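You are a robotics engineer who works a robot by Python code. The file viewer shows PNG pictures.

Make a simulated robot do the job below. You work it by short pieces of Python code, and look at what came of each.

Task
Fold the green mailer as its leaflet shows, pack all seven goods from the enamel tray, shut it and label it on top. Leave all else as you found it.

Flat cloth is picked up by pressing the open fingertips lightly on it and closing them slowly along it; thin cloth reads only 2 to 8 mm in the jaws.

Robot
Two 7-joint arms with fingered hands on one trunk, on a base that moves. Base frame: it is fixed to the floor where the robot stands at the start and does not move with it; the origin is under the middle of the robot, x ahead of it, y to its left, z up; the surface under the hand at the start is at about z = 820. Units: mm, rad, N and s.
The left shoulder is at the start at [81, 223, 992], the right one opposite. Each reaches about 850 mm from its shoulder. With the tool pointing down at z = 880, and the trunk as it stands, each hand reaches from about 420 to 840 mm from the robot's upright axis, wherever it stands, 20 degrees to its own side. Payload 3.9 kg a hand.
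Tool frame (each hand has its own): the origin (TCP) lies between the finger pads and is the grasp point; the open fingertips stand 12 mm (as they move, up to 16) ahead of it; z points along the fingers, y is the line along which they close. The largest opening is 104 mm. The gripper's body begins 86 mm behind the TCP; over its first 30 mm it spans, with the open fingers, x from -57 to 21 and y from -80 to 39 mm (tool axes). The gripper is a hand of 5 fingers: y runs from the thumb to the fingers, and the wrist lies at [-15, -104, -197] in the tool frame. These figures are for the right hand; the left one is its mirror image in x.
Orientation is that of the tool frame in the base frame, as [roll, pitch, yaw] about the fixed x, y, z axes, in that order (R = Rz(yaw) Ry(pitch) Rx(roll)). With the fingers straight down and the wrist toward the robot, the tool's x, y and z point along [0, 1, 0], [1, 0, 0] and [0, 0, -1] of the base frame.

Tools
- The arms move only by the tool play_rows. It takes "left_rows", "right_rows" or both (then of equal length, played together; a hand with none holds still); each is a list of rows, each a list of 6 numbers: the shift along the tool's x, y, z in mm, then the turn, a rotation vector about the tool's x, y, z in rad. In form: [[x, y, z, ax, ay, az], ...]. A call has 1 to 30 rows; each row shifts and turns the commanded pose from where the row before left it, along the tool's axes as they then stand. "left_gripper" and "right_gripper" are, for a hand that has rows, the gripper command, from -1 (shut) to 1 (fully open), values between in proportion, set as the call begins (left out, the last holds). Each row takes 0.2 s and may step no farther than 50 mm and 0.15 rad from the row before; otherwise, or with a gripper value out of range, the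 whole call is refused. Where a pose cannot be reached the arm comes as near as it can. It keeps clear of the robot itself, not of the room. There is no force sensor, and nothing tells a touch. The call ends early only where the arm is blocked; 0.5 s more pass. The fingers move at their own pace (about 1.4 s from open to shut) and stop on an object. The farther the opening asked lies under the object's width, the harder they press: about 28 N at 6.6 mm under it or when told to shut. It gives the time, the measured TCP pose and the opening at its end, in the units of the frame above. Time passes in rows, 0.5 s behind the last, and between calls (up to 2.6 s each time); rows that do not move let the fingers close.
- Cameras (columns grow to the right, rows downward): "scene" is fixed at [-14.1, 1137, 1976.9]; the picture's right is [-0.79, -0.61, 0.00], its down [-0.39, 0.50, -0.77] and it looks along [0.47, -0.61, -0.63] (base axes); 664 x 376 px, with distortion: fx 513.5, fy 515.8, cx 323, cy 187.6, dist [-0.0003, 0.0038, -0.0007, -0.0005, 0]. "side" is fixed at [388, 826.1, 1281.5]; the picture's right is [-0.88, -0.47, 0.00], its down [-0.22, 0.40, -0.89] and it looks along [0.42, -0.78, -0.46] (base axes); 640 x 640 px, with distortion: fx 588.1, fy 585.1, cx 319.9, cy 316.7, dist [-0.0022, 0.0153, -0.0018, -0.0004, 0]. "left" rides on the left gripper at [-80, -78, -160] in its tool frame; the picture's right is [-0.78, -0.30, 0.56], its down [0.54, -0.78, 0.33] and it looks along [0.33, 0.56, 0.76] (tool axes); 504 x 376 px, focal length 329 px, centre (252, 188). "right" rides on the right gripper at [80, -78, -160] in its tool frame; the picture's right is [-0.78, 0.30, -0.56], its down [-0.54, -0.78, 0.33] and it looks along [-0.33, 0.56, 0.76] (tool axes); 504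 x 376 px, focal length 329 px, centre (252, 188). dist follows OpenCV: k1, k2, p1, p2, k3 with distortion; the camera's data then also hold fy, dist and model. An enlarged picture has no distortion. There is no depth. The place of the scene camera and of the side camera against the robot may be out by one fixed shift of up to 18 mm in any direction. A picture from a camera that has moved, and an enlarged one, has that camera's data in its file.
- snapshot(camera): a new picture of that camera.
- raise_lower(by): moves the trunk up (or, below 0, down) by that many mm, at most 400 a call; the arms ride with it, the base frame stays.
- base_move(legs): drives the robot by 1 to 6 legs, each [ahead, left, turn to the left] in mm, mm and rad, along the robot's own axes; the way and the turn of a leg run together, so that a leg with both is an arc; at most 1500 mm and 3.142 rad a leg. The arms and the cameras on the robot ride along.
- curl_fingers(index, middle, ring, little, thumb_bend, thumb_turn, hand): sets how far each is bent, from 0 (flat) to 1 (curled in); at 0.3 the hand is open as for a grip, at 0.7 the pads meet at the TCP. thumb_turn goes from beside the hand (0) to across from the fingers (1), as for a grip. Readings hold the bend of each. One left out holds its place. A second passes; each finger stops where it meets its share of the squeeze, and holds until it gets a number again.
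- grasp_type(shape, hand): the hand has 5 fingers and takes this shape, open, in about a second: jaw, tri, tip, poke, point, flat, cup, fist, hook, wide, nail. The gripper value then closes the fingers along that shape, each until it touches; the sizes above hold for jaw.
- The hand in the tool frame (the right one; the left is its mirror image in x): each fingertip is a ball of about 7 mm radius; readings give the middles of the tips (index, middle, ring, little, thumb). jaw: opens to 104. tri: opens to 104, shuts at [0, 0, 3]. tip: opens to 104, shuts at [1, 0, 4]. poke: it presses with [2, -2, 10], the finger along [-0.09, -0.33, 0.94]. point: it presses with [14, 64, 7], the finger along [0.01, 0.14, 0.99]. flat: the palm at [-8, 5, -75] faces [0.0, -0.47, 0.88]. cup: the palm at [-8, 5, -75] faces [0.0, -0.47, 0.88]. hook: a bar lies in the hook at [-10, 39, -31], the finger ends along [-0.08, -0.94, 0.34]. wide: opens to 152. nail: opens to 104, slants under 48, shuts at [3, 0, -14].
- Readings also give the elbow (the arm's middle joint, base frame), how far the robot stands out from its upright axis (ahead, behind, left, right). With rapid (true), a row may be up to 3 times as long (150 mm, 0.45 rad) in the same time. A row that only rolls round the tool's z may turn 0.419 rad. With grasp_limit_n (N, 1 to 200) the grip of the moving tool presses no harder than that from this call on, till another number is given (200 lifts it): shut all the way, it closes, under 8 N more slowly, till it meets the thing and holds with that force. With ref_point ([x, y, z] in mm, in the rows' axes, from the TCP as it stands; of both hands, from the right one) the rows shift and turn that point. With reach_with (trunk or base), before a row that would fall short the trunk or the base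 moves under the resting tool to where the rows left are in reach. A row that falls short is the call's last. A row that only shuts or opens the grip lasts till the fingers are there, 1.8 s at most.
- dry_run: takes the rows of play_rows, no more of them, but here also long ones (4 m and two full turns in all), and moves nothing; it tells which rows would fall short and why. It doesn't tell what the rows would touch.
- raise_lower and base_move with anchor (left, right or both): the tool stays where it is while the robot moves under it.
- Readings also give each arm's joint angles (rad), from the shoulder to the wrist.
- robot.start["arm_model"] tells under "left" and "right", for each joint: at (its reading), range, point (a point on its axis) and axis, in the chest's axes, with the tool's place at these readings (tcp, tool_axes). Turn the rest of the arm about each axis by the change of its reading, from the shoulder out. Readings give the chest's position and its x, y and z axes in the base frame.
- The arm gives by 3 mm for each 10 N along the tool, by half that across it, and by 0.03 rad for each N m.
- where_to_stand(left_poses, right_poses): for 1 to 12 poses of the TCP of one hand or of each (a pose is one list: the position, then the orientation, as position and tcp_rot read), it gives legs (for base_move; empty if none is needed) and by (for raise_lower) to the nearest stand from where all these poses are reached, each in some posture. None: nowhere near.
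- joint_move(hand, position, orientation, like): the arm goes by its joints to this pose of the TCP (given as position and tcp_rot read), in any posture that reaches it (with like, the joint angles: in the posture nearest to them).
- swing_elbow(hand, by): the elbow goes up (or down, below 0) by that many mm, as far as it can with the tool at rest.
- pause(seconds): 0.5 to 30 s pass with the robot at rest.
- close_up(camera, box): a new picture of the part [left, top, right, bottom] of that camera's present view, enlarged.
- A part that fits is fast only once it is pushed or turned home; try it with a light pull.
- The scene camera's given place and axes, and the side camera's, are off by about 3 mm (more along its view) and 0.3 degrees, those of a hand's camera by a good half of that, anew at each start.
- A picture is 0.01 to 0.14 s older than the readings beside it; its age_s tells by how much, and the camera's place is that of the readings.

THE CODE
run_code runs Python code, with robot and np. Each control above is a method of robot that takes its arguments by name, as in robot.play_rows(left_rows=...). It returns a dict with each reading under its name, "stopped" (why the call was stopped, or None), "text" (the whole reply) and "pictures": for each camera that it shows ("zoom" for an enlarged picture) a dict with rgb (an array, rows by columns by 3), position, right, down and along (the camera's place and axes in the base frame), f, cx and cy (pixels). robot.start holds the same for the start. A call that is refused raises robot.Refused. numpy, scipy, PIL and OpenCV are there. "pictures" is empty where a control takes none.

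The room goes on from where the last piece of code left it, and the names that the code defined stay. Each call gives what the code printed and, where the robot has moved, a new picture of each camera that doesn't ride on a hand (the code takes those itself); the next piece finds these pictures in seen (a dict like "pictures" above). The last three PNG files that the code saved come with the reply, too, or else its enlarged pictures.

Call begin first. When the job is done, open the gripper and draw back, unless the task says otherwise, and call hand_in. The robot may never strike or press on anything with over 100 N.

Request:
begin()

```text
The code runs in /workdir/runs/start0.
t: 0.0
left_position: [402.2, 305.8, 1016.7]
left_tcp_rot: [-3.14, 0.001, 1.572]
left_gripper_width: 103.7
left_shape: jaw
left_bend: [0.3, 0.3, 0.3, 0.3, 0.3, 0.97]
left_fingertips: [[-7.0, 58.2, 3.4], [10.7, 59.2, 4.1], [27.8, 60.0, 0.6], [42.8, 56.9, -19.3], [-0.2, -59.2, 2.4]]
left_joint angles: [1.745, 1.162, -0.534, 2.197, 1.553, -2.011, 0.89]
left_elbow: [223.2, 520.8, 1001.8]
right_position: [558.1, -140.0, 1028.4]
right_tcp_rot: [-3.141, 0.0, 1.571]
right_gripper_width: 103.7
right_shape: jaw
right_bend: [0.3, 0.3, 0.3, 0.3, 0.3, 0.97]
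right_fingertips: [[5.8, 57.6, 3.1], [-11.0, 58.9, 3.8], [-27.9, 59.9, -0.2], [-42.8, 56.6, -19.5], [0.5, -59.1, 2.7]]
right_joint angles: [1.991, 0.565, -1.014, 1.712, -1.946, 1.888, -2.169]
right_elbow: [360.3, -383.2, 1055.7]
trunk travel left (down, up): [-125.0, 266.0]
robot x, y, heading: [-1.0, -0.5, 0.002]
stands out: [633.0, 439.0, 599.0, 461.0]
chest position: [43.7, -0.3, 1002.5]
chest axes: [[0.968, -0.0002, -0.251], [0.0, 1.0, -0.0009], [0.251, 0.0008, 0.968]]
at 0 s; pictures: scene, side
```

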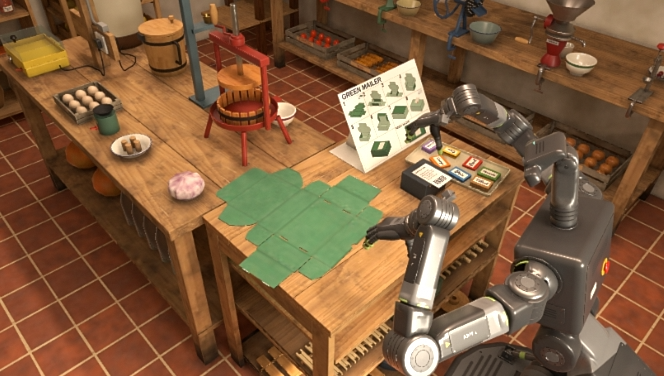

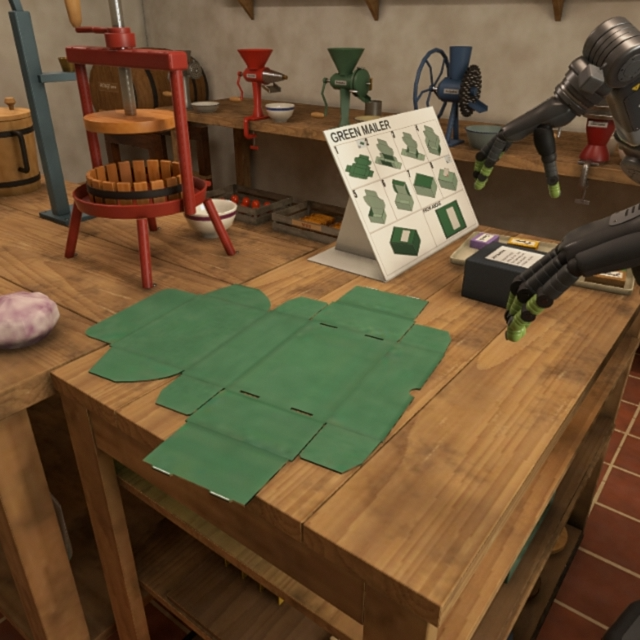

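```python
from PIL import Image
def save(p,name):
    Image.fromarray(p['rgb']).save(name)
r=robot.close_up(camera='side',box=[315,100,495,290]); save(r['pictures']['zoom'],'a.png')
r=robot.close_up(camera='scene',box=[330,50,450,180]); save(r['pictures']['zoom'],'b.png')
r=robot.close_up(camera='scene',box=[390,120,520,210]); save(r['pictures']['zoom'],'c.png')
print(robot.start.keys())
print(robot.start['arm_model'])
print({k:(v if k!='rgb' else v.shape) for k,v in r['pictures']['zoom'].items()})
```

```text
dict_keys(['stopped', 'text', 't', 'left_position', 'left_tcp_rot', 'left_gripper_width', 'left_shape', 'left_bend', 'left_fingertips', 'left_joint angles', 'left_elbow', 'right_position', 'right_tcp_rot', 'right_gripper_width', 'right_shape', 'right_bend', 'right_fingertips', 'right_joint angles', 'right_elbow', 'trunk travel left (down, up)', 'robot x, y, heading', 'stands out', 'chest position', 'chest axes', 'pictures', 'arm_model'])
{'left': {'at': [1.74446, 1.16221, -0.5339, 2.19754, 1.55247, -2.01114, 0.88959], 'range': [[-1.15192, 2.96706], [-0.40143, 2.56563], [-2.56563, 2.56563], [0.03491, 2.51327], [-2.86234, 2.86234], [-2.00713, 2.00713], [-3.00197, 3.00197]], 'point': [[37.6, 152.7, 0.3], [37.6, 222.2, 0.4], [76.0, 312.4, 7.3], [171.9, 518.8, 42.0], [183.9, 463.3, 122.9], [188.2, 318.8, 269.1], [231.3, 318.8, 234.9]], 'axis': [[0.0002, -1.0, -0.0008], [-0.175, -0.0009, 0.9846], [-0.391, -0.9177, -0.0703], [0.8669, -0.3415, -0.363], [-0.021, 0.7026, -0.7112], [-0.4821, -0.6304, -0.6085], [-0.7833, -0.001, 0.6216]], 'slides': [False, False, False, False, False, False, False], 'tcp': [338.9, 304.0, 104.5], 'tool_axes': [[-0.0013, 1.0, 0.0], [0.9679, 0.0012, 0.2515], [0.2515, 0.0003, -0.9679]]}, 'right': {'at': [1.99177, 0.56531, -1.01334, 1.71147, -1.94552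, 1.8888, -2.16944], 'range': [[-1.15192, 2.96706], [-0.40143, 2.56563], [-2.56563, 2.56563], [0.03491, 2.51327], [-2.86234, 2.86234], [-2.00713, 2.00713], [-3.00197, 3.00197]], 'point': [[37.7, -154.4, 0.1], [37.7, -223.9, 0.0], [113.4, -276.6, 34.1], [293.9, -385.1, 126.9], [318.1, -317.9, 195.1], [336.1, -156.6, 321.5], [379.2, -156.6, 287.3]], 'axis': [[0.0002, -1.0, -0.0008], [0.4108, 0.0009, -0.9117], [0.77, -0.5358, 0.3464], [-0.6068, -0.4474, 0.657], [0.0872, 0.7841, 0.6145], [-0.5132, 0.5641, -0.6469], [0.7838, 0.0007, -0.6211]], 'slides': [False, False, False, False, False, False, False], 'tcp': [486.9, -141.5, 156.9], 'tool_axes': [[-0.0002, 1.0, 0.0009], [0.9677, 0.0, 0.2522], [0.2522, 0.0009, -0.9677]]}}
{'position': array([ -14.1, 1137. , 1976.9]), 'right': array([-0.7915, -0.6112,  0.    ]), 'down': array([-0.3869,  0.501 , -0.7741]), 'along': array([ 0.4731, -0.6127, -0.633 ]), 'f': 2156.6, 'cx': -222.8, 'cy': 282.5, 'age_s': 0.09, 'rgb': (377, 664, 3)}
at 0 s; pictures: a.png, b.png, c.png
```

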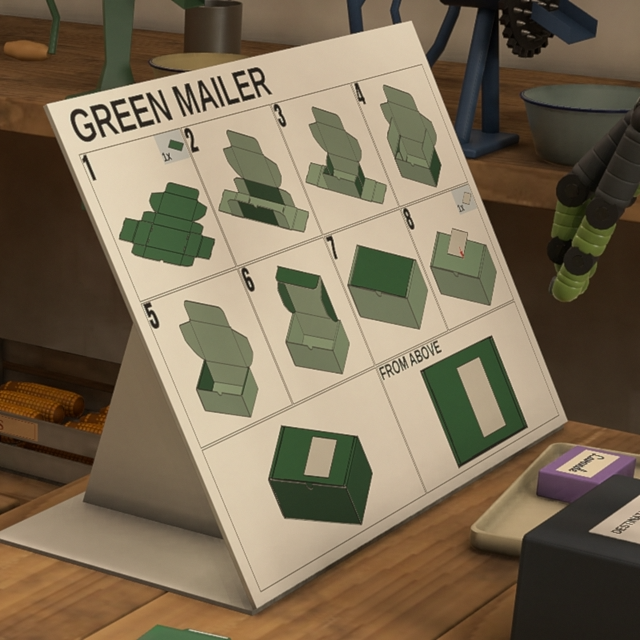

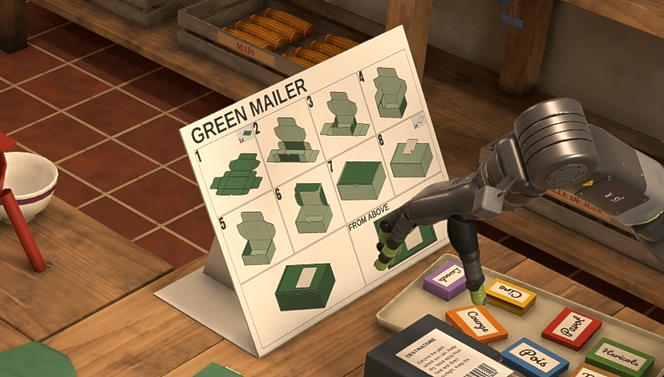

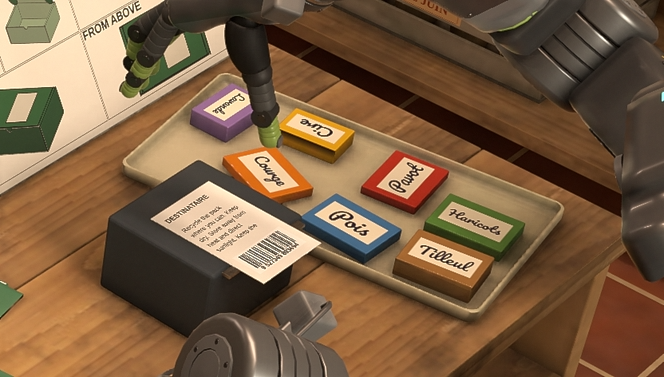

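```python
r=robot.close_up(camera='side',box=[335,125,400,190]); save(r['pictures']['zoom'],'a.png')
r=robot.close_up(camera='side',box=[390,115,455,180]); save(r['pictures']['zoom'],'b.png')
l=robot.snapshot(camera='left')['pictures']['left']; rr=robot.snapshot(camera='right')['pictures']['right']
Image.fromarray(np.hstack([l['rgb'],rr['rgb']])).save('c.png')
print({k:v for k,v in rr.items() if k!='rgb'})
```

```text
{'position': array([ 479.5,  -61.3, 1190.3]), 'right': array([ 0.2976, -0.7751,  0.5574]), 'down': array([-0.7769, -0.536 , -0.3305]), 'along': array([ 0.5549, -0.3347, -0.7616]), 'f': 329.3, 'cx': 252.0, 'cy': 188.0, 'age_s': 0.033}
at 0 s; pictures: a.png, b.png, c.png
```

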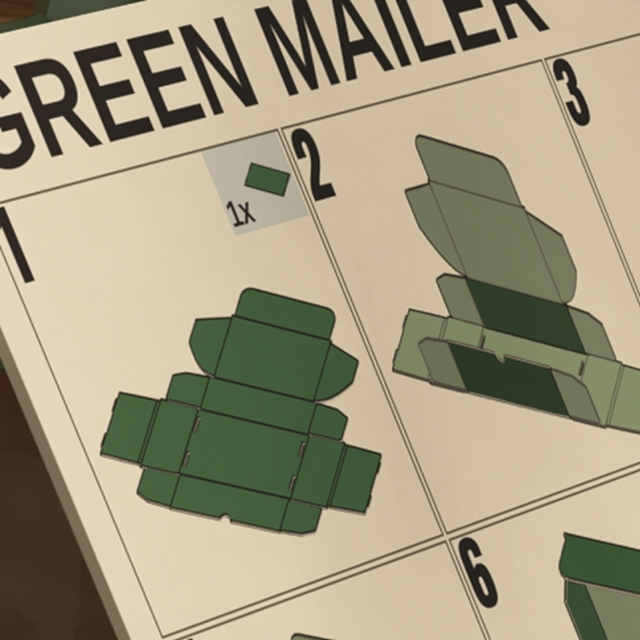

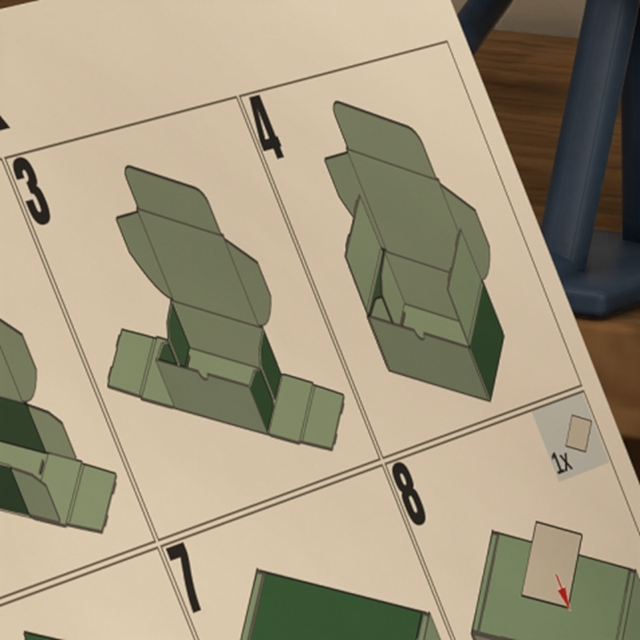

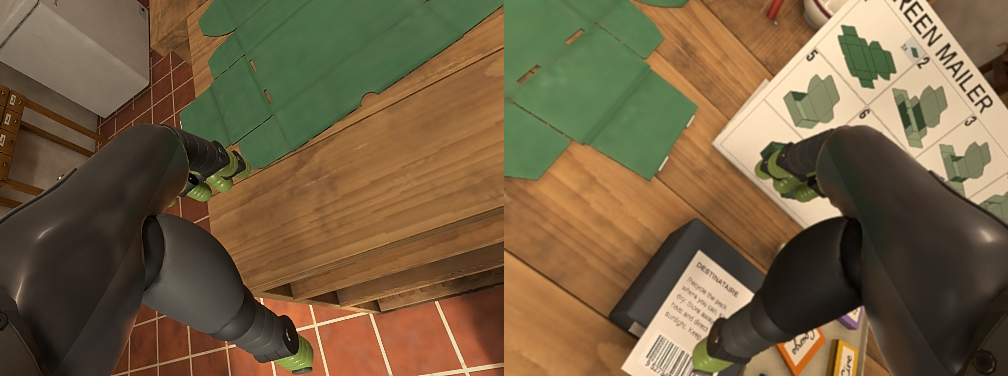

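```python
r=robot.close_up(camera='side',box=[355,170,420,235]); save(r['pictures']['zoom'],'a.png')
r=robot.close_up(camera='side',box=[405,150,470,215]); save(r['pictures']['zoom'],'b.png')
r=robot.close_up(camera='side',box=[380,180,480,280]); save(r['pictures']['zoom'],'c.png')
```

```text
at 0 s; pictures: a.png, b.png, c.png
```

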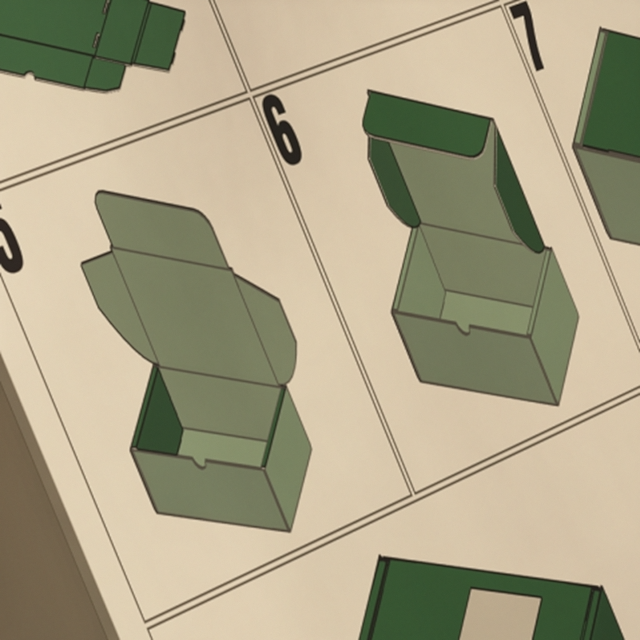

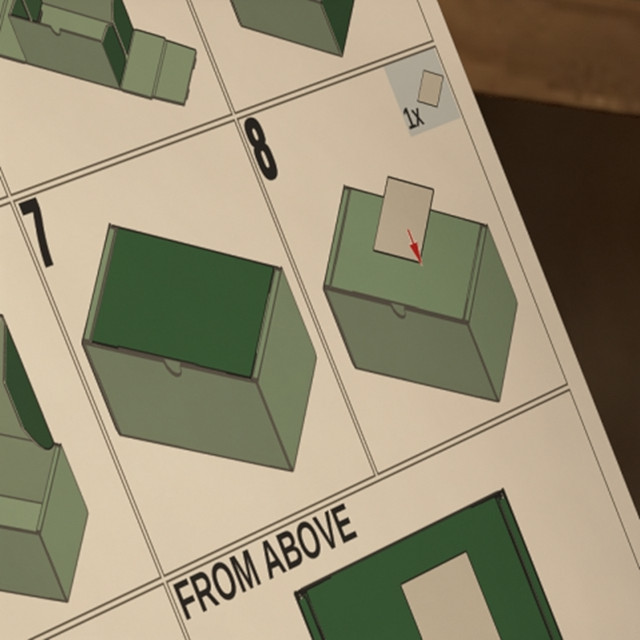

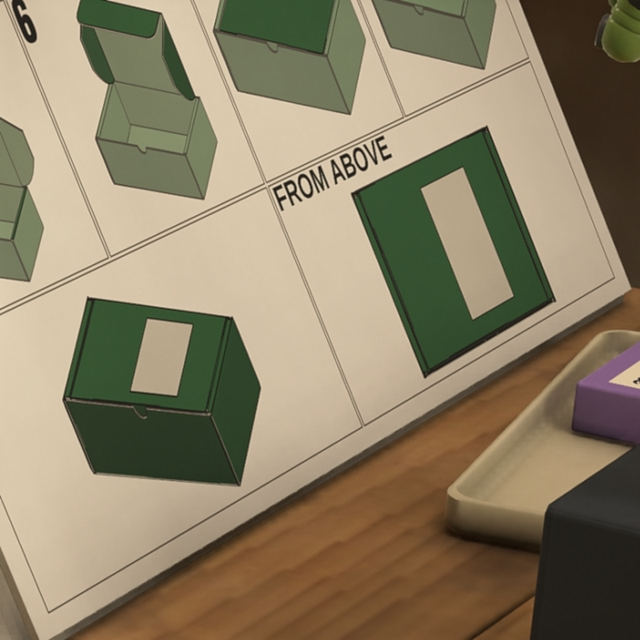

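```python
import cv2
from scipy.spatial.transform import Rotation as Rot
from PIL import ImageDraw
def proj(p,P):
    P=np.atleast_2d(np.array(P,float)); d=P-np.array(p['position'])
    x=d@np.array(p['right']); y=d@np.array(p['down']); z=d@np.array(p['along'])
    x=x/z;y=y/z
    if p.get('dist') is not None:
        k1,k2,p1,p2,k3=p['dist']; r2=x*x+y*y; rad=1+k1*r2+k2*r2*r2+k3*r2**3
        x,y=x*rad+2*p1*x*y+p2*(r2+2*x*x), y*rad+p1*(r2+2*y*y)+2*p2*x*y
    return np.stack([p['f']*x+p['cx'],p.get('fy',p['f'])*y+p['cy']],1)
def ray(p,u,v):
    x=(u-p['cx'])/p['f']; y=(v-p['cy'])/p.get('fy',p['f'])
    if p.get('dist') is not None:
        x,y=cv2.undistortPoints(np.array([[[x,y]]],float),np.eye(3),np.array(p['dist'],float))[0,0]
    d=x*np.array(p['right'])+y*np.array(p['down'])+np.array(p['along'])
    return np.array(p['position'],float),d/np.linalg.norm(d)
def bp(p,u,v,z=820):
    o,d=ray(p,u,v); return o+d*(z-o[2])/d[2]
def tri(*obs):
    A=np.zeros((3,3));b=np.zeros(3);rs=[]
    for p,u,v in obs:
        o,d=ray(p,u,v);M=np.eye(3)-np.outer(d,d);A+=M;b+=M@o;rs.append((o,M))
    X=np.linalg.solve(A,b); return X,[round(float(np.linalg.norm(M@(X-o))),1) for o,M in rs]
def ortho(p,x0,x1,y0,y1,z=820,s=1.5,grid=50):
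    H=int((x1-x0)*s);W=int((y1-y0)*s)
    jj,ii=np.meshgrid(np.arange(W),np.arange(H))
    P=np.stack([x1-ii.ravel()/s,y1-jj.ravel()/s,np.full(H*W,z)],1)
    uv=proj(p,P).astype(np.float32)
    im=cv2.remap(p['rgb'],uv[:,0].reshape(H,W),uv[:,1].reshape(H,W),cv2.INTER_CUBIC)
    im=Image.fromarray(im);d=ImageDraw.Draw(im,'RGBA')
    if grid:
        for x in range(int(np.ceil(x0/grid))*grid,int(x1)+1,grid):
            d.line([(0,(x1-x)*s),(W,(x1-x)*s)],fill=(255,255,255,60));d.text((2,(x1-x)*s),str(x),fill=(255,255,0))
        for y in range(int(np.ceil(y0/grid))*grid,int(y1)+1,grid):
            d.line([((y1-y)*s,0),((y1-y)*s,H)],fill=(255,255,255,60));d.text(((y1-y)*s+2,2),str(y),fill=(255,255,0))
    return im
def snap(c): return robot.snapshot(camera=c)['pictures'][c]
def zoom(c,box): return robot.close_up(camera=c,box=[int(b) for b in box])['pictures']['zoom']
S=snap('side');C=snap('scene')
print({k:v for k,v in S.items() if k!='rgb'})
ortho(S,250,1050,-450,550,s=1.1).save('a.png')
zc=zoom('scene',[190,90,530,300])
ortho(zc,250,1050,-450,550,s=1.1).save('b.png')
z1=zoom('side',[75,230,465,620]);save(z1,'c.png')
```

```text
{'position': array([ 388. ,  826.1, 1281.5]), 'right': array([-0.8828, -0.4697,  0.    ]), 'down': array([-0.2154,  0.4049, -0.8886]), 'along': array([ 0.4174, -0.7845, -0.4586]), 'f': 588.1, 'cx': 319.9, 'cy': 316.7, 'fy': 585.1, 'dist': array([-0.0022,  0.0153, -0.0018, -0.0004,  0.    ]), 'model': 'radial', 'age_s': 0.062}
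at 0 s; pictures: a.png, b.png, c.png
```

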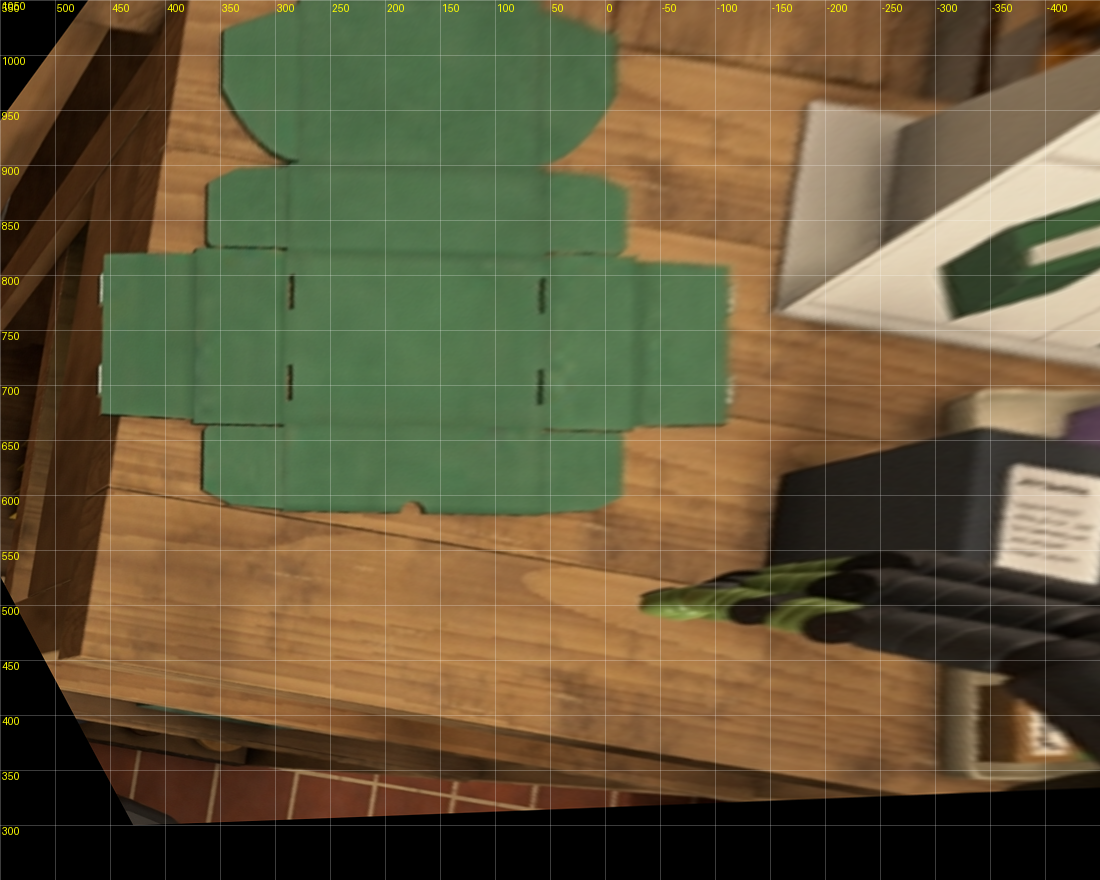

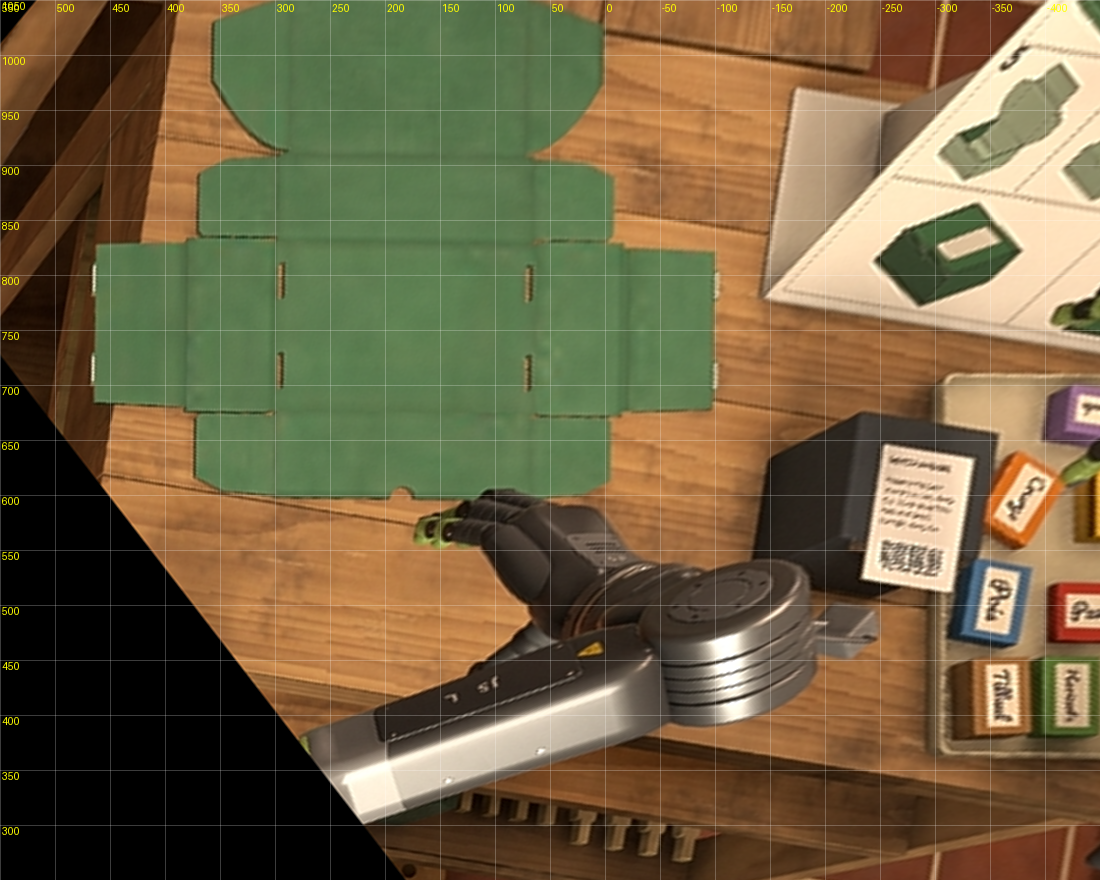

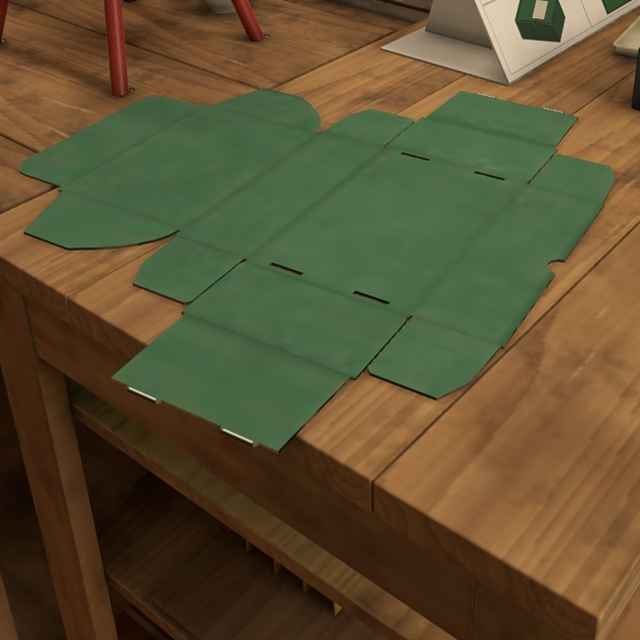

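```python
z1=zoom('side',[135,385,325,515]);save(z1,'a.png')
z2=zoom('side',[75,270,285,410]);save(z2,'b.png')
z3=zoom('side',[295,275,465,385]);save(z3,'c.png')
```

```text
at 0 s; pictures: a.png, b.png, c.png
```

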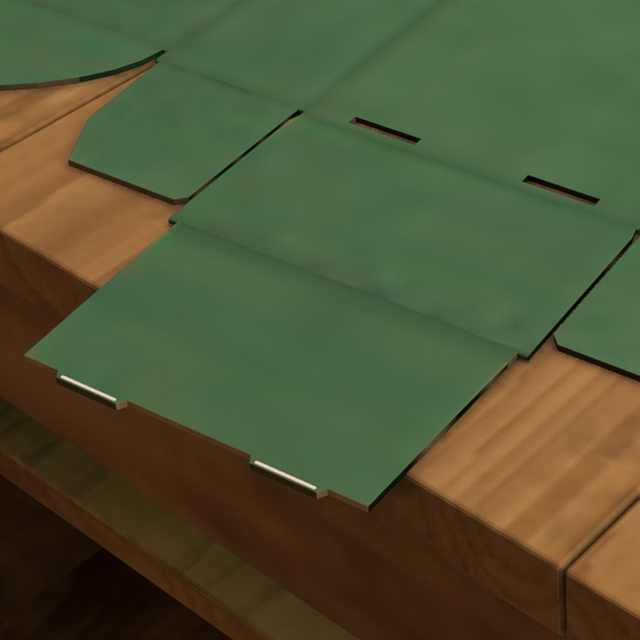

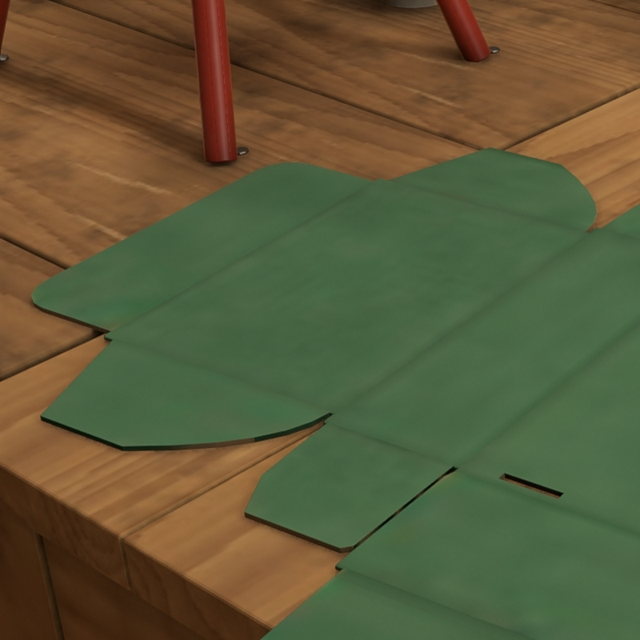

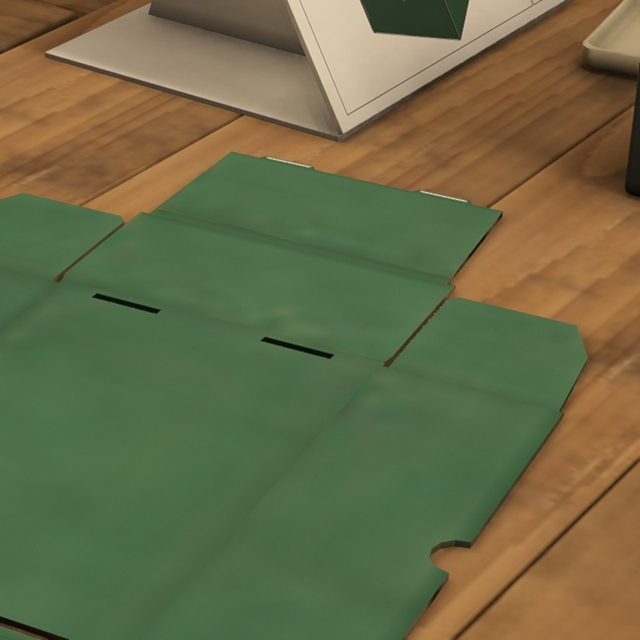

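```python
zc=zoom('scene',[170,130,420,310])
ortho(zc,550,1200,-150,520,s=1.6).save('a.png')
save(zoom('side',[440,210,640,330]),'b.png')
ortho(C,0,1700,-900,900,s=0.6,grid=100).save('c.png')
```

```text
at 0 s; pictures: a.png, b.png, c.png
```

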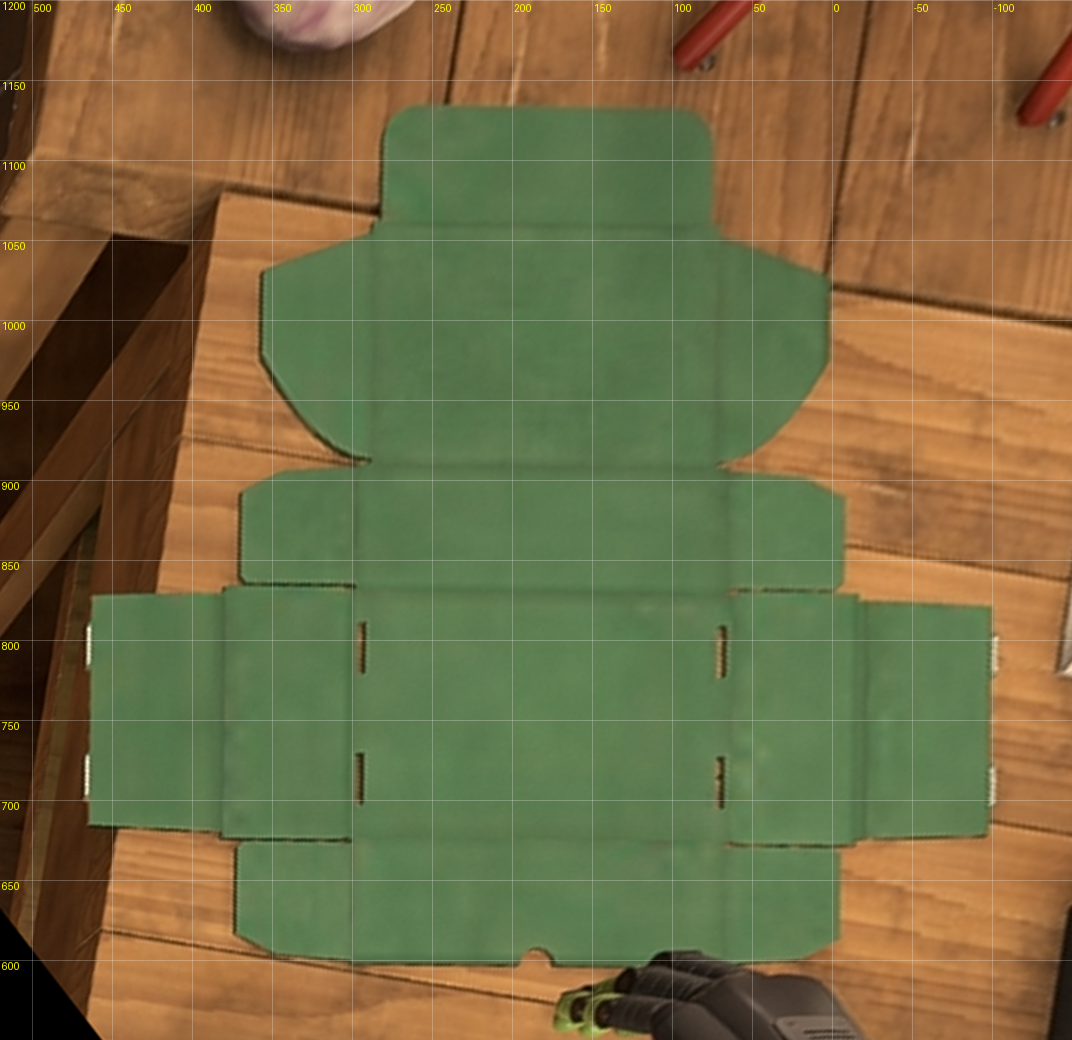

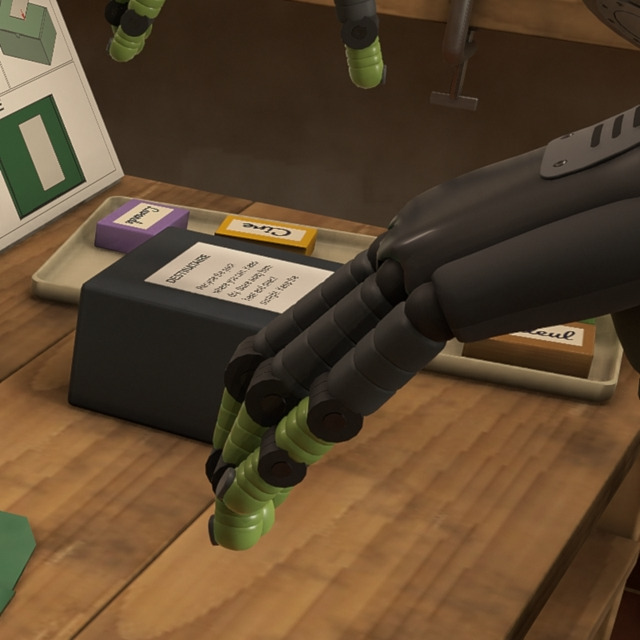

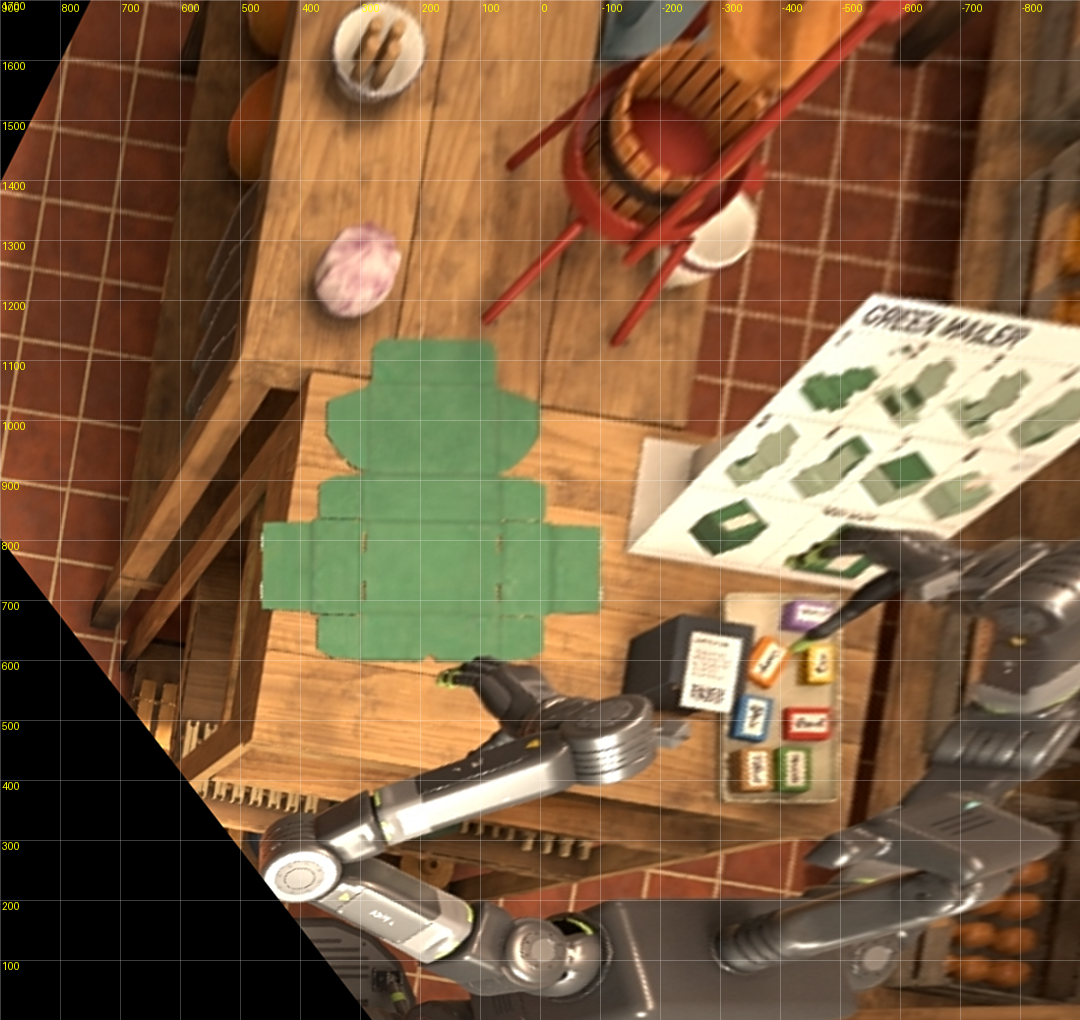

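```python
ST={'r':robot.start}
CMD={}
def upd(r):
    ST['r']=r; return r
def meas(h):
    r=ST['r']; return np.array(r[h+'_position'],float),Rot.from_euler('xyz',r[h+'_tcp_rot']).as_matrix()
def sync(h=None):
    for k in ([h] if h else ['left','right']): CMD[k]=meas(k)
sync()
def tips(h):
    p,R=meas(h); return p+np.array(ST['r'][h+'_fingertips'])@R.T
def Rx(a):return Rot.from_euler('x',a,degrees=True).as_matrix()
def Ry(a):return Rot.from_euler('y',a,degrees=True).as_matrix()
def Rz(a):return Rot.from_euler('z',a,degrees=True).as_matrix()
R0=np.array([[0,1,0],[1,0,0],[0,0,-1.]]).T
def interp(a,b,n):
    rv=Rot.from_matrix(a[1].T@b[1]).as_rotvec()
    return [(a[0]+(b[0]-a[0])*t,a[1]@Rot.from_rotvec(rv*t).as_matrix()) for t in np.arange(1,n+1)/n]
def nsteps(a,b,step,rstep):
    return max(1,int(np.ceil(np.linalg.norm(b[0]-a[0])/step-1e-6)),int(np.ceil(np.linalg.norm(Rot.from_matrix(a[1].T@b[1]).as_rotvec())/rstep-1e-6)))
def torows(a,poses):
    rows=[]
    for b in poses:
        rows.append([float(v) for v in np.r_[a[1].T@(b[0]-a[0]),Rot.from_matrix(a[1].T@b[1]).as_rotvec()]]);a=b
    return rows
def expand(L,Rr,step,rstep):
    W={h:w for h,w in (('left',L),('right',Rr)) if w is not None}
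    n=max(len(w) for w in W.values()); out={h:[] for h in W}; cur={h:CMD[h] for h in W}
    for i in range(n):
        tg={}
        for h,w in W.items():
            q=w[min(i,len(w)-1)]
            tg[h]=(np.array(q[0],float) if q[0] is not None else cur[h][0], q[1] if q[1] is not None else cur[h][1])
        k=max(nsteps(cur[h],tg[h],step,rstep) for h in W)
        for h in W: out[h]+=interp(cur[h],tg[h],k); cur[h]=tg[h]
    return out
def status(hs=('left','right')):
    for h in hs:
        p,R=meas(h); e=p-CMD[h][0]; er=Rot.from_matrix(R@CMD[h][1].T).as_rotvec()
        print(h,'p',p.round(1),'err',e.round(1),'rerr',er.round(3),'w',ST['r'][h+'_gripper_width'])
def move(L=None,R=None,step=30,rstep=0.12,lg=None,rg=None,quiet=False,**kw):
    out=expand(L,R,step,rstep); n=len(next(iter(out.values())))
    for i in range(0,n,30):
        a=dict(kw)
        for h in out:
            a[h+'_rows']=torows(CMD[h],out[h][i:i+30])
        if lg is not None and i==0:a['left_gripper']=lg
        if rg is not None and i==0:a['right_gripper']=rg
        r=upd(robot.play_rows(**a))
        for h in out: CMD[h]=out[h][i:i+30][-1]
        if r['stopped']:
            print('STOPPED',r['stopped']); status(out.keys()); 
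            for h in out: sync(h)
            return False
    if not quiet: status(out.keys())
    return True
def dry(L=None,R=None):
    out=expand(L,R,1e4,3.0)
    r=robot.dry_run(**{h+'_rows':torows(CMD[h],out[h]) for h in out}); print(r['text']); return r
def curl(h,i=None,m=None,r=None,l=None,tb=None,tt=None):
    a={k:v for k,v in dict(index=i,middle=m,ring=r,little=l,thumb_bend=tb,thumb_turn=tt).items() if v is not None}
    rr=upd(robot.curl_fingers(hand=h,**a)); return rr
def shape(h,s): return upd(robot.grasp_type(shape=s,hand=h))
def zoomat(c,P,half):
    p={'side':S,'scene':C}.get(c) or snap(c)
    u,v=proj(p,P)[0]; d=(np.array(P)-p['position'])@p['along']; hh=half*p['f']/d
    H,W=p['rgb'].shape[:2]; hw=hh*W/H
    u=min(max(u,hw),W-hw); v=min(max(v,hh),H-hh)
    return zoom(c,[max(0,u-hw),max(0,v-hh),min(W,u+hw),min(H,v+hh)])
def cat(ps,name,rows=1):
    ims=[np.array(p['rgb']) if isinstance(p,dict) else np.array(p) for p in ps]
    k=int(np.ceil(len(ims)/rows)); H=max(i.shape[0] for i in ims)
    ims=[np.pad(i,((0,H-i.shape[0]),(0,0),(0,0))) for i in ims]
    rs=[np.hstack(ims[j:j+k]) for j in range(0,len(ims),k)]; W=max(r.shape[1] for r in rs)
    Image.fromarray(np.vstack([np.pad(r,((0,0),(0,W-r.shape[1]),(0,0))) for r in rs])).save(name)
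dry(L=[([560,300,1080],R0)])
move(L=[([560,300,1080],R0)])
print(ST['r']['text'])
```

```text
every row is in reach
left fingertips at the last pose, as now bent (base frame): [[616.0, 293.0, 1077.0], [617.0, 310.0, 1076.0], [618.0, 327.0, 1080.0], [615.0, 342.0, 1099.0], [499.0, 299.0, 1078.0]]
left p [ 556.6  298.5 1080. ] err [-3.4 -1.5  0. ] rerr [-0.001  0.002  0.001] w 103.7
t: 2.5
left_position: [556.6, 298.5, 1080.0]
left_tcp_rot: [-3.14, 0.001, 1.572]
left_gripper_width: 103.7
left_shape: jaw
left_bend: [0.3, 0.3, 0.3, 0.3, 0.3, 0.97]
left_fingertips: [[-7.0, 58.2, 3.4], [10.7, 59.2, 4.1], [27.8, 60.0, 0.6], [42.8, 56.9, -19.3], [-0.2, -59.2, 2.4]]
left_joint angles: [2.101, 0.869, -1.023, 1.562, 1.33, -1.829, 0.6]
left_elbow: [287.7, 460.8, 1070.0]
right_position: [557.9, -140.4, 1028.4]
right_tcp_rot: [-3.141, 0.002, 1.571]
right_gripper_width: 103.7
right_shape: jaw
right_bend: [0.3, 0.3, 0.3, 0.3, 0.3, 0.97]
right_fingertips: [[5.8, 57.6, 3.1], [-11.0, 58.9, 3.8], [-27.9, 59.9, -0.2], [-42.8, 56.6, -19.5], [0.5, -59.1, 2.7]]
right_joint angles: [1.979, 0.569, -1.018, 1.717, -1.95, 1.881, -2.168]
right_elbow: [360.0, -387.1, 1054.1]
left joints allow a turn about the tool's z of: [1.571, -1.745]
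trunk travel left (down, up): [-125.0, 266.0]
robot x, y, heading: [-1.0, -0.5, 0.002]
stands out: [634.0, 438.0, 541.0, 462.0]
chest position: [43.0, 0.5, 1006.5]
chest axes: [[0.9695, -0.0002, -0.2451], [0.0, 1.0, -0.0006], [0.2451, 0.0006, 0.9695]]
at 3 s; pictures: scene, side
```

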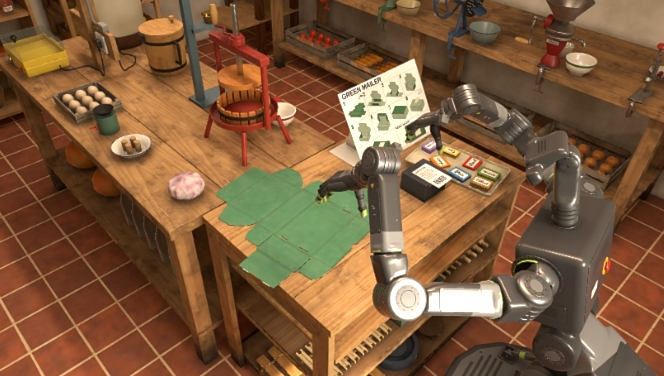

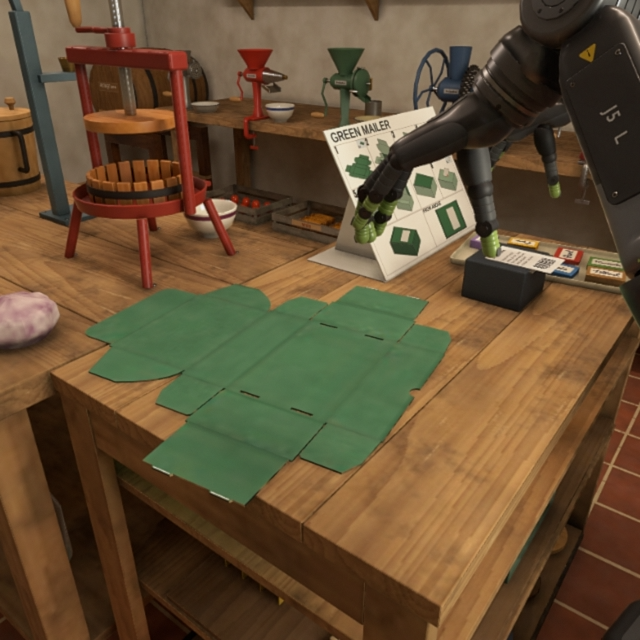

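```python
sync()
ps=[]
P=np.array([570,300,1130])
def rec(n):
    r=ST['r']; print(n,r['left_bend'],r['left_fingertips'],r['left_gripper_width'],r['left_position'])
    ps.append(Image.fromarray(zoomat('side',P,125)['rgb']).resize((480,480)))
shape('left','point');rec('point')
shape('left','poke');rec('poke')
shape('left','flat');rec('flat')
curl('left',0,1,1,1,1,0.6);rec('custom')
shape('left','hook');rec('hook')
shape('left','nail');move(L=[(None,None)],lg=-0.3);rec('nail')
cat(ps,'a.png',2)
save(zoomat('side',[557,298,1085],45),'b.png')
```

```text
point [0.29, 0.96, 0.96, 0.95, 1.0, 0.59] [[-13.2, 62.4, -0.4], [8.7, -8.1, -52.1], [24.9, -10.6, -57.0], [37.3, -10.1, -60.4], [-18.0, 33.9, -26.6]] 96.1 [558.5, 300.1, 1081.2]
poke [0.68, 0.92, 0.92, 0.93, 1.0, 0.94] [[-2.0, 5.1, 4.0], [9.8, -2.7, -46.0], [25.5, -7.1, -49.9], [37.7, -7.8, -57.7], [-10.6, 0.3, -38.0]] 0.0 [558.4, 300.0, 1081.3]
flat [0.03, 0.01, 0.05, 0.13, 0.33, 0.18] [[-9.7, 90.4, -18.9], [10.2, 103.8, -17.2], [33.5, 91.5, -17.0], [55.9, 69.2, -29.2], [-44.2, 55.6, -46.6]] 0.0 [558.7, 300.1, 1081.1]
custom [0.0, 0.7, 0.73, 0.73, 1.0, 0.36] [[-11.5, 95.4, -25.2], [9.8, 6.7, 3.5], [27.4, -0.8, -4.5], [45.4, 0.9, -14.9], [-31.5, 37.2, -39.9]] 49.1 [557.2, 298.1, 1079.5]
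hook [0.59, 0.55, 0.6, 0.7, 0.79, 0.14] [[-8.1, 32.7, -17.2], [10.1, 34.2, -9.8], [27.4, 29.1, -13.6], [47.5, 17.8, -27.7], [-46.9, 48.1, -40.9]] 40.1 [557.4, 298.1, 1079.4]
left p [ 557.4  298.1 1079.4] err [ 0.8 -0.4 -0.6] rerr [-0.     0.002 -0.   ] w 35.6
nail [0.67, 0.93, 0.95, 0.96, 0.47, 1.0] [[-2.2, 24.7, -12.9], [8.2, -4.2, -47.4], [25.3, -7.1, -56.1], [36.8, -8.7, -62.0], [-1.9, -26.5, -14.7]] 35.6 [557.4, 298.1, 1079.4]
at 12 s; pictures: scene, side, a.png, b.png
```

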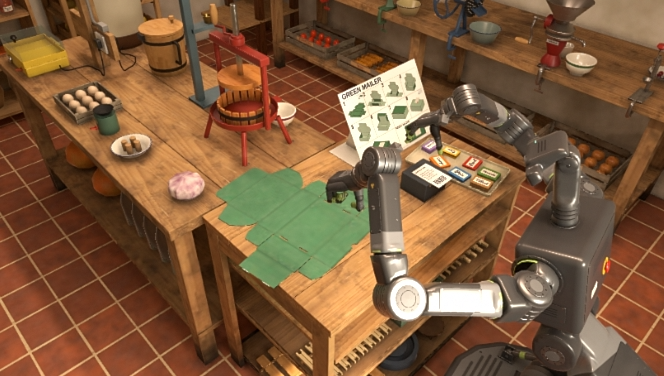

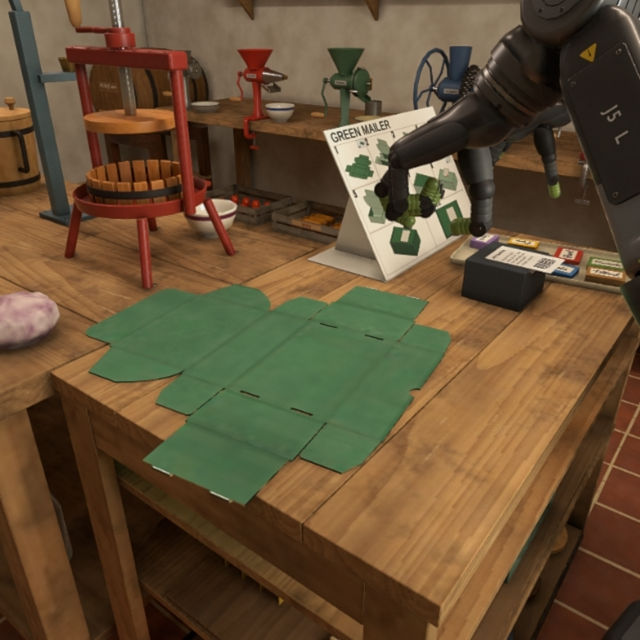

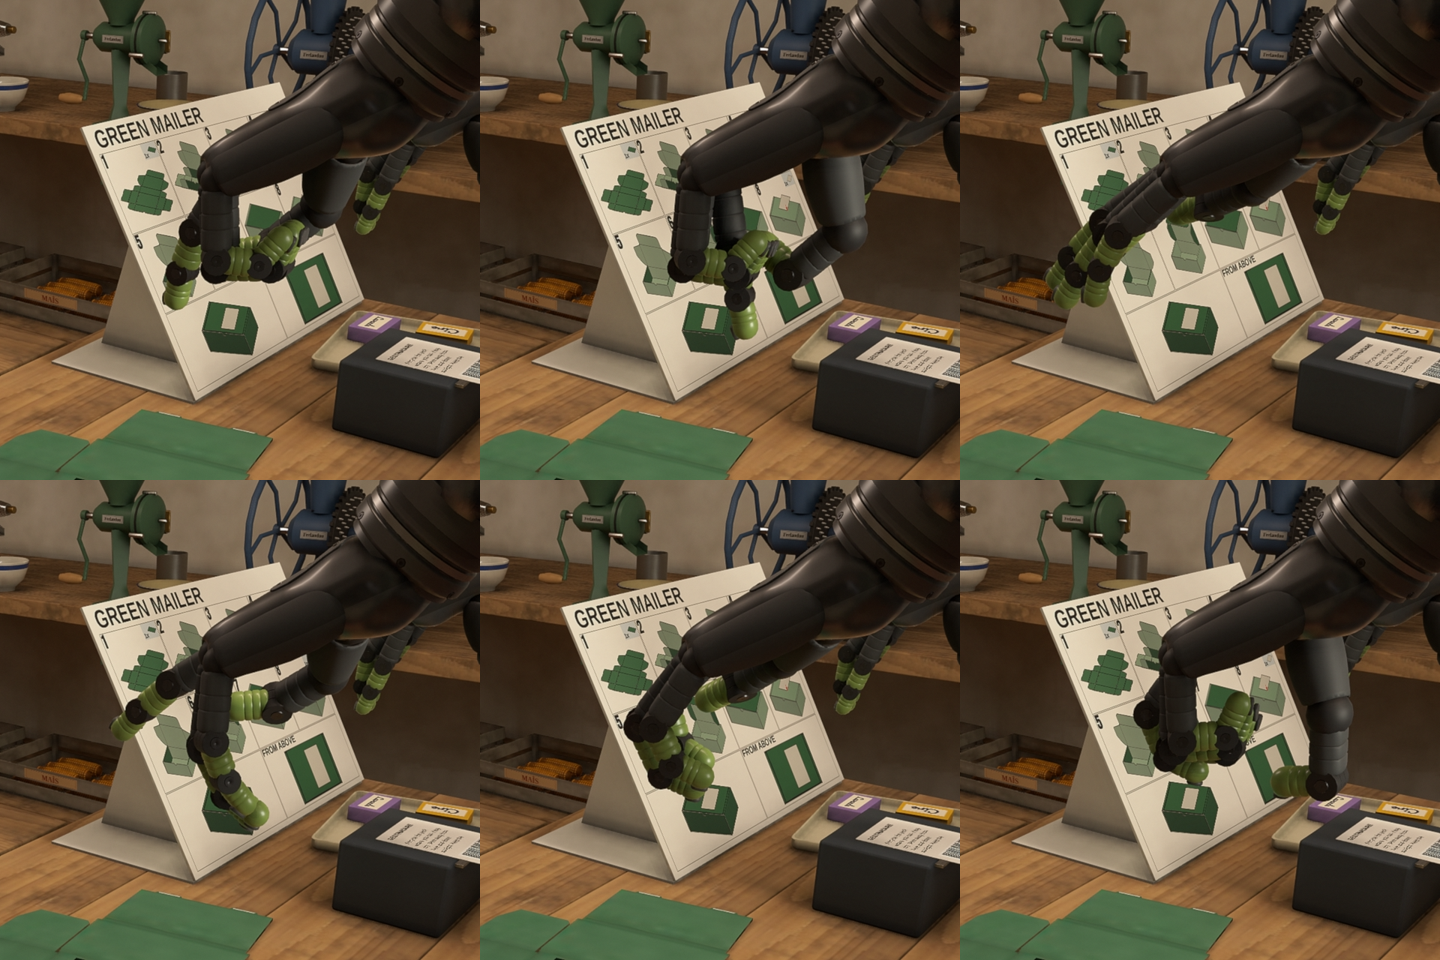

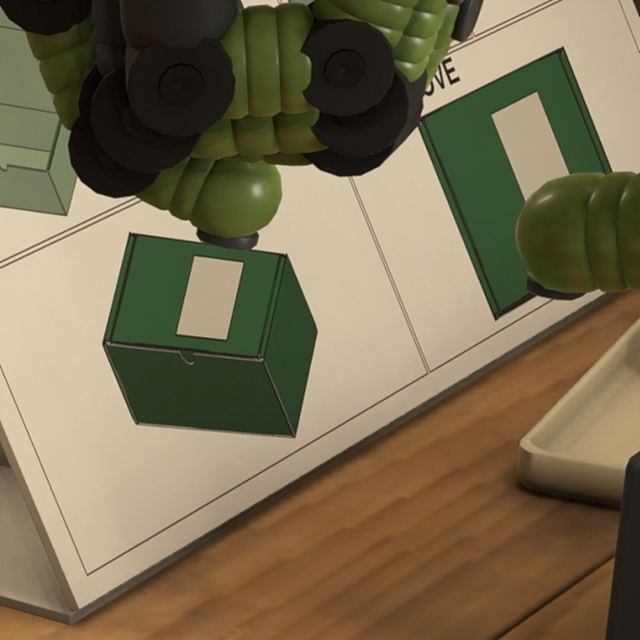

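```python
ps=[]
shape('left','point');curl('left',i=0.0);rec('idx0')
curl('left',i=0.15);rec('idx.15')
curl('left',i=0.0,m=0.0);rec('idx+mid')
curl('left',i=0.0,m=1.0,tb=0,tt=1);rec('thumb0')
curl('left',i=1,m=1.0);curl('left',i=1,m=1.0);rec('thumbonly')
shape('left','fist');rec('fist')
cat(ps,'a.png',2)
L1=snap('left'); save(L1,'b.png')
ortho(L1,550,1200,-150,520,s=1.6).save('c.png')
```

```text
idx0 [0.01, 1.0, 1.0, 1.0, 1.0, 0.87] [[-11.6, 95.0, -22.8], [9.9, -7.0, -56.7], [25.7, -9.1, -62.1], [37.1, -10.9, -66.2], [-18.3, 30.4, -25.9]] 49.6 [557.4, 298.1, 1079.4]
idx.15 [0.15, 1.0, 1.0, 1.0, 1.0, 0.87] [[-9.5, 78.8, -8.8], [9.9, -7.0, -56.7], [25.7, -9.1, -62.1], [37.1, -10.9, -66.2], [-18.3, 30.4, -25.9]] 37.4 [557.4, 298.1, 1079.4]
idx+mid [0.0, 0.8, 1.0, 1.0, 1.0, 0.87] [[-12.0, 96.1, -24.4], [10.4, 3.1, -24.5], [25.7, -9.1, -62.1], [37.1, -10.9, -66.2], [-18.3, 30.4, -25.9]] 50.4 [557.4, 298.1, 1079.4]
thumb0 [0.0, 0.98, 1.0, 1.0, 0.02, 0.97] [[-12.0, 96.1, -24.4], [10.3, -9.0, -54.1], [25.7, -9.1, -62.1], [37.1, -10.9, -66.2], [-2.8, -74.6, -5.0]] 157.3 [557.3, 298.2, 1079.4]
thumbonly [0.78, 1.0, 1.0, 1.0, 0.0, 1.0] [[-5.1, -7.9, -9.4], [10.0, -6.1, -56.7], [25.7, -9.1, -62.1], [37.1, -10.9, -66.2], [-1.9, -78.2, -7.9]] 54.9 [557.4, 298.1, 1079.4]
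fist [0.99, 0.97, 0.98, 0.96, 0.87, 0.65] [[-5.4, -4.8, -56.6], [9.2, -8.1, -51.7], [24.8, -9.5, -59.4], [36.6, -9.9, -60.9], [-20.4, 19.9, -18.7]] 0.1 [557.2, 298.1, 1079.5]
at 23 s; pictures: scene, side, a.png, b.png, c.png
```

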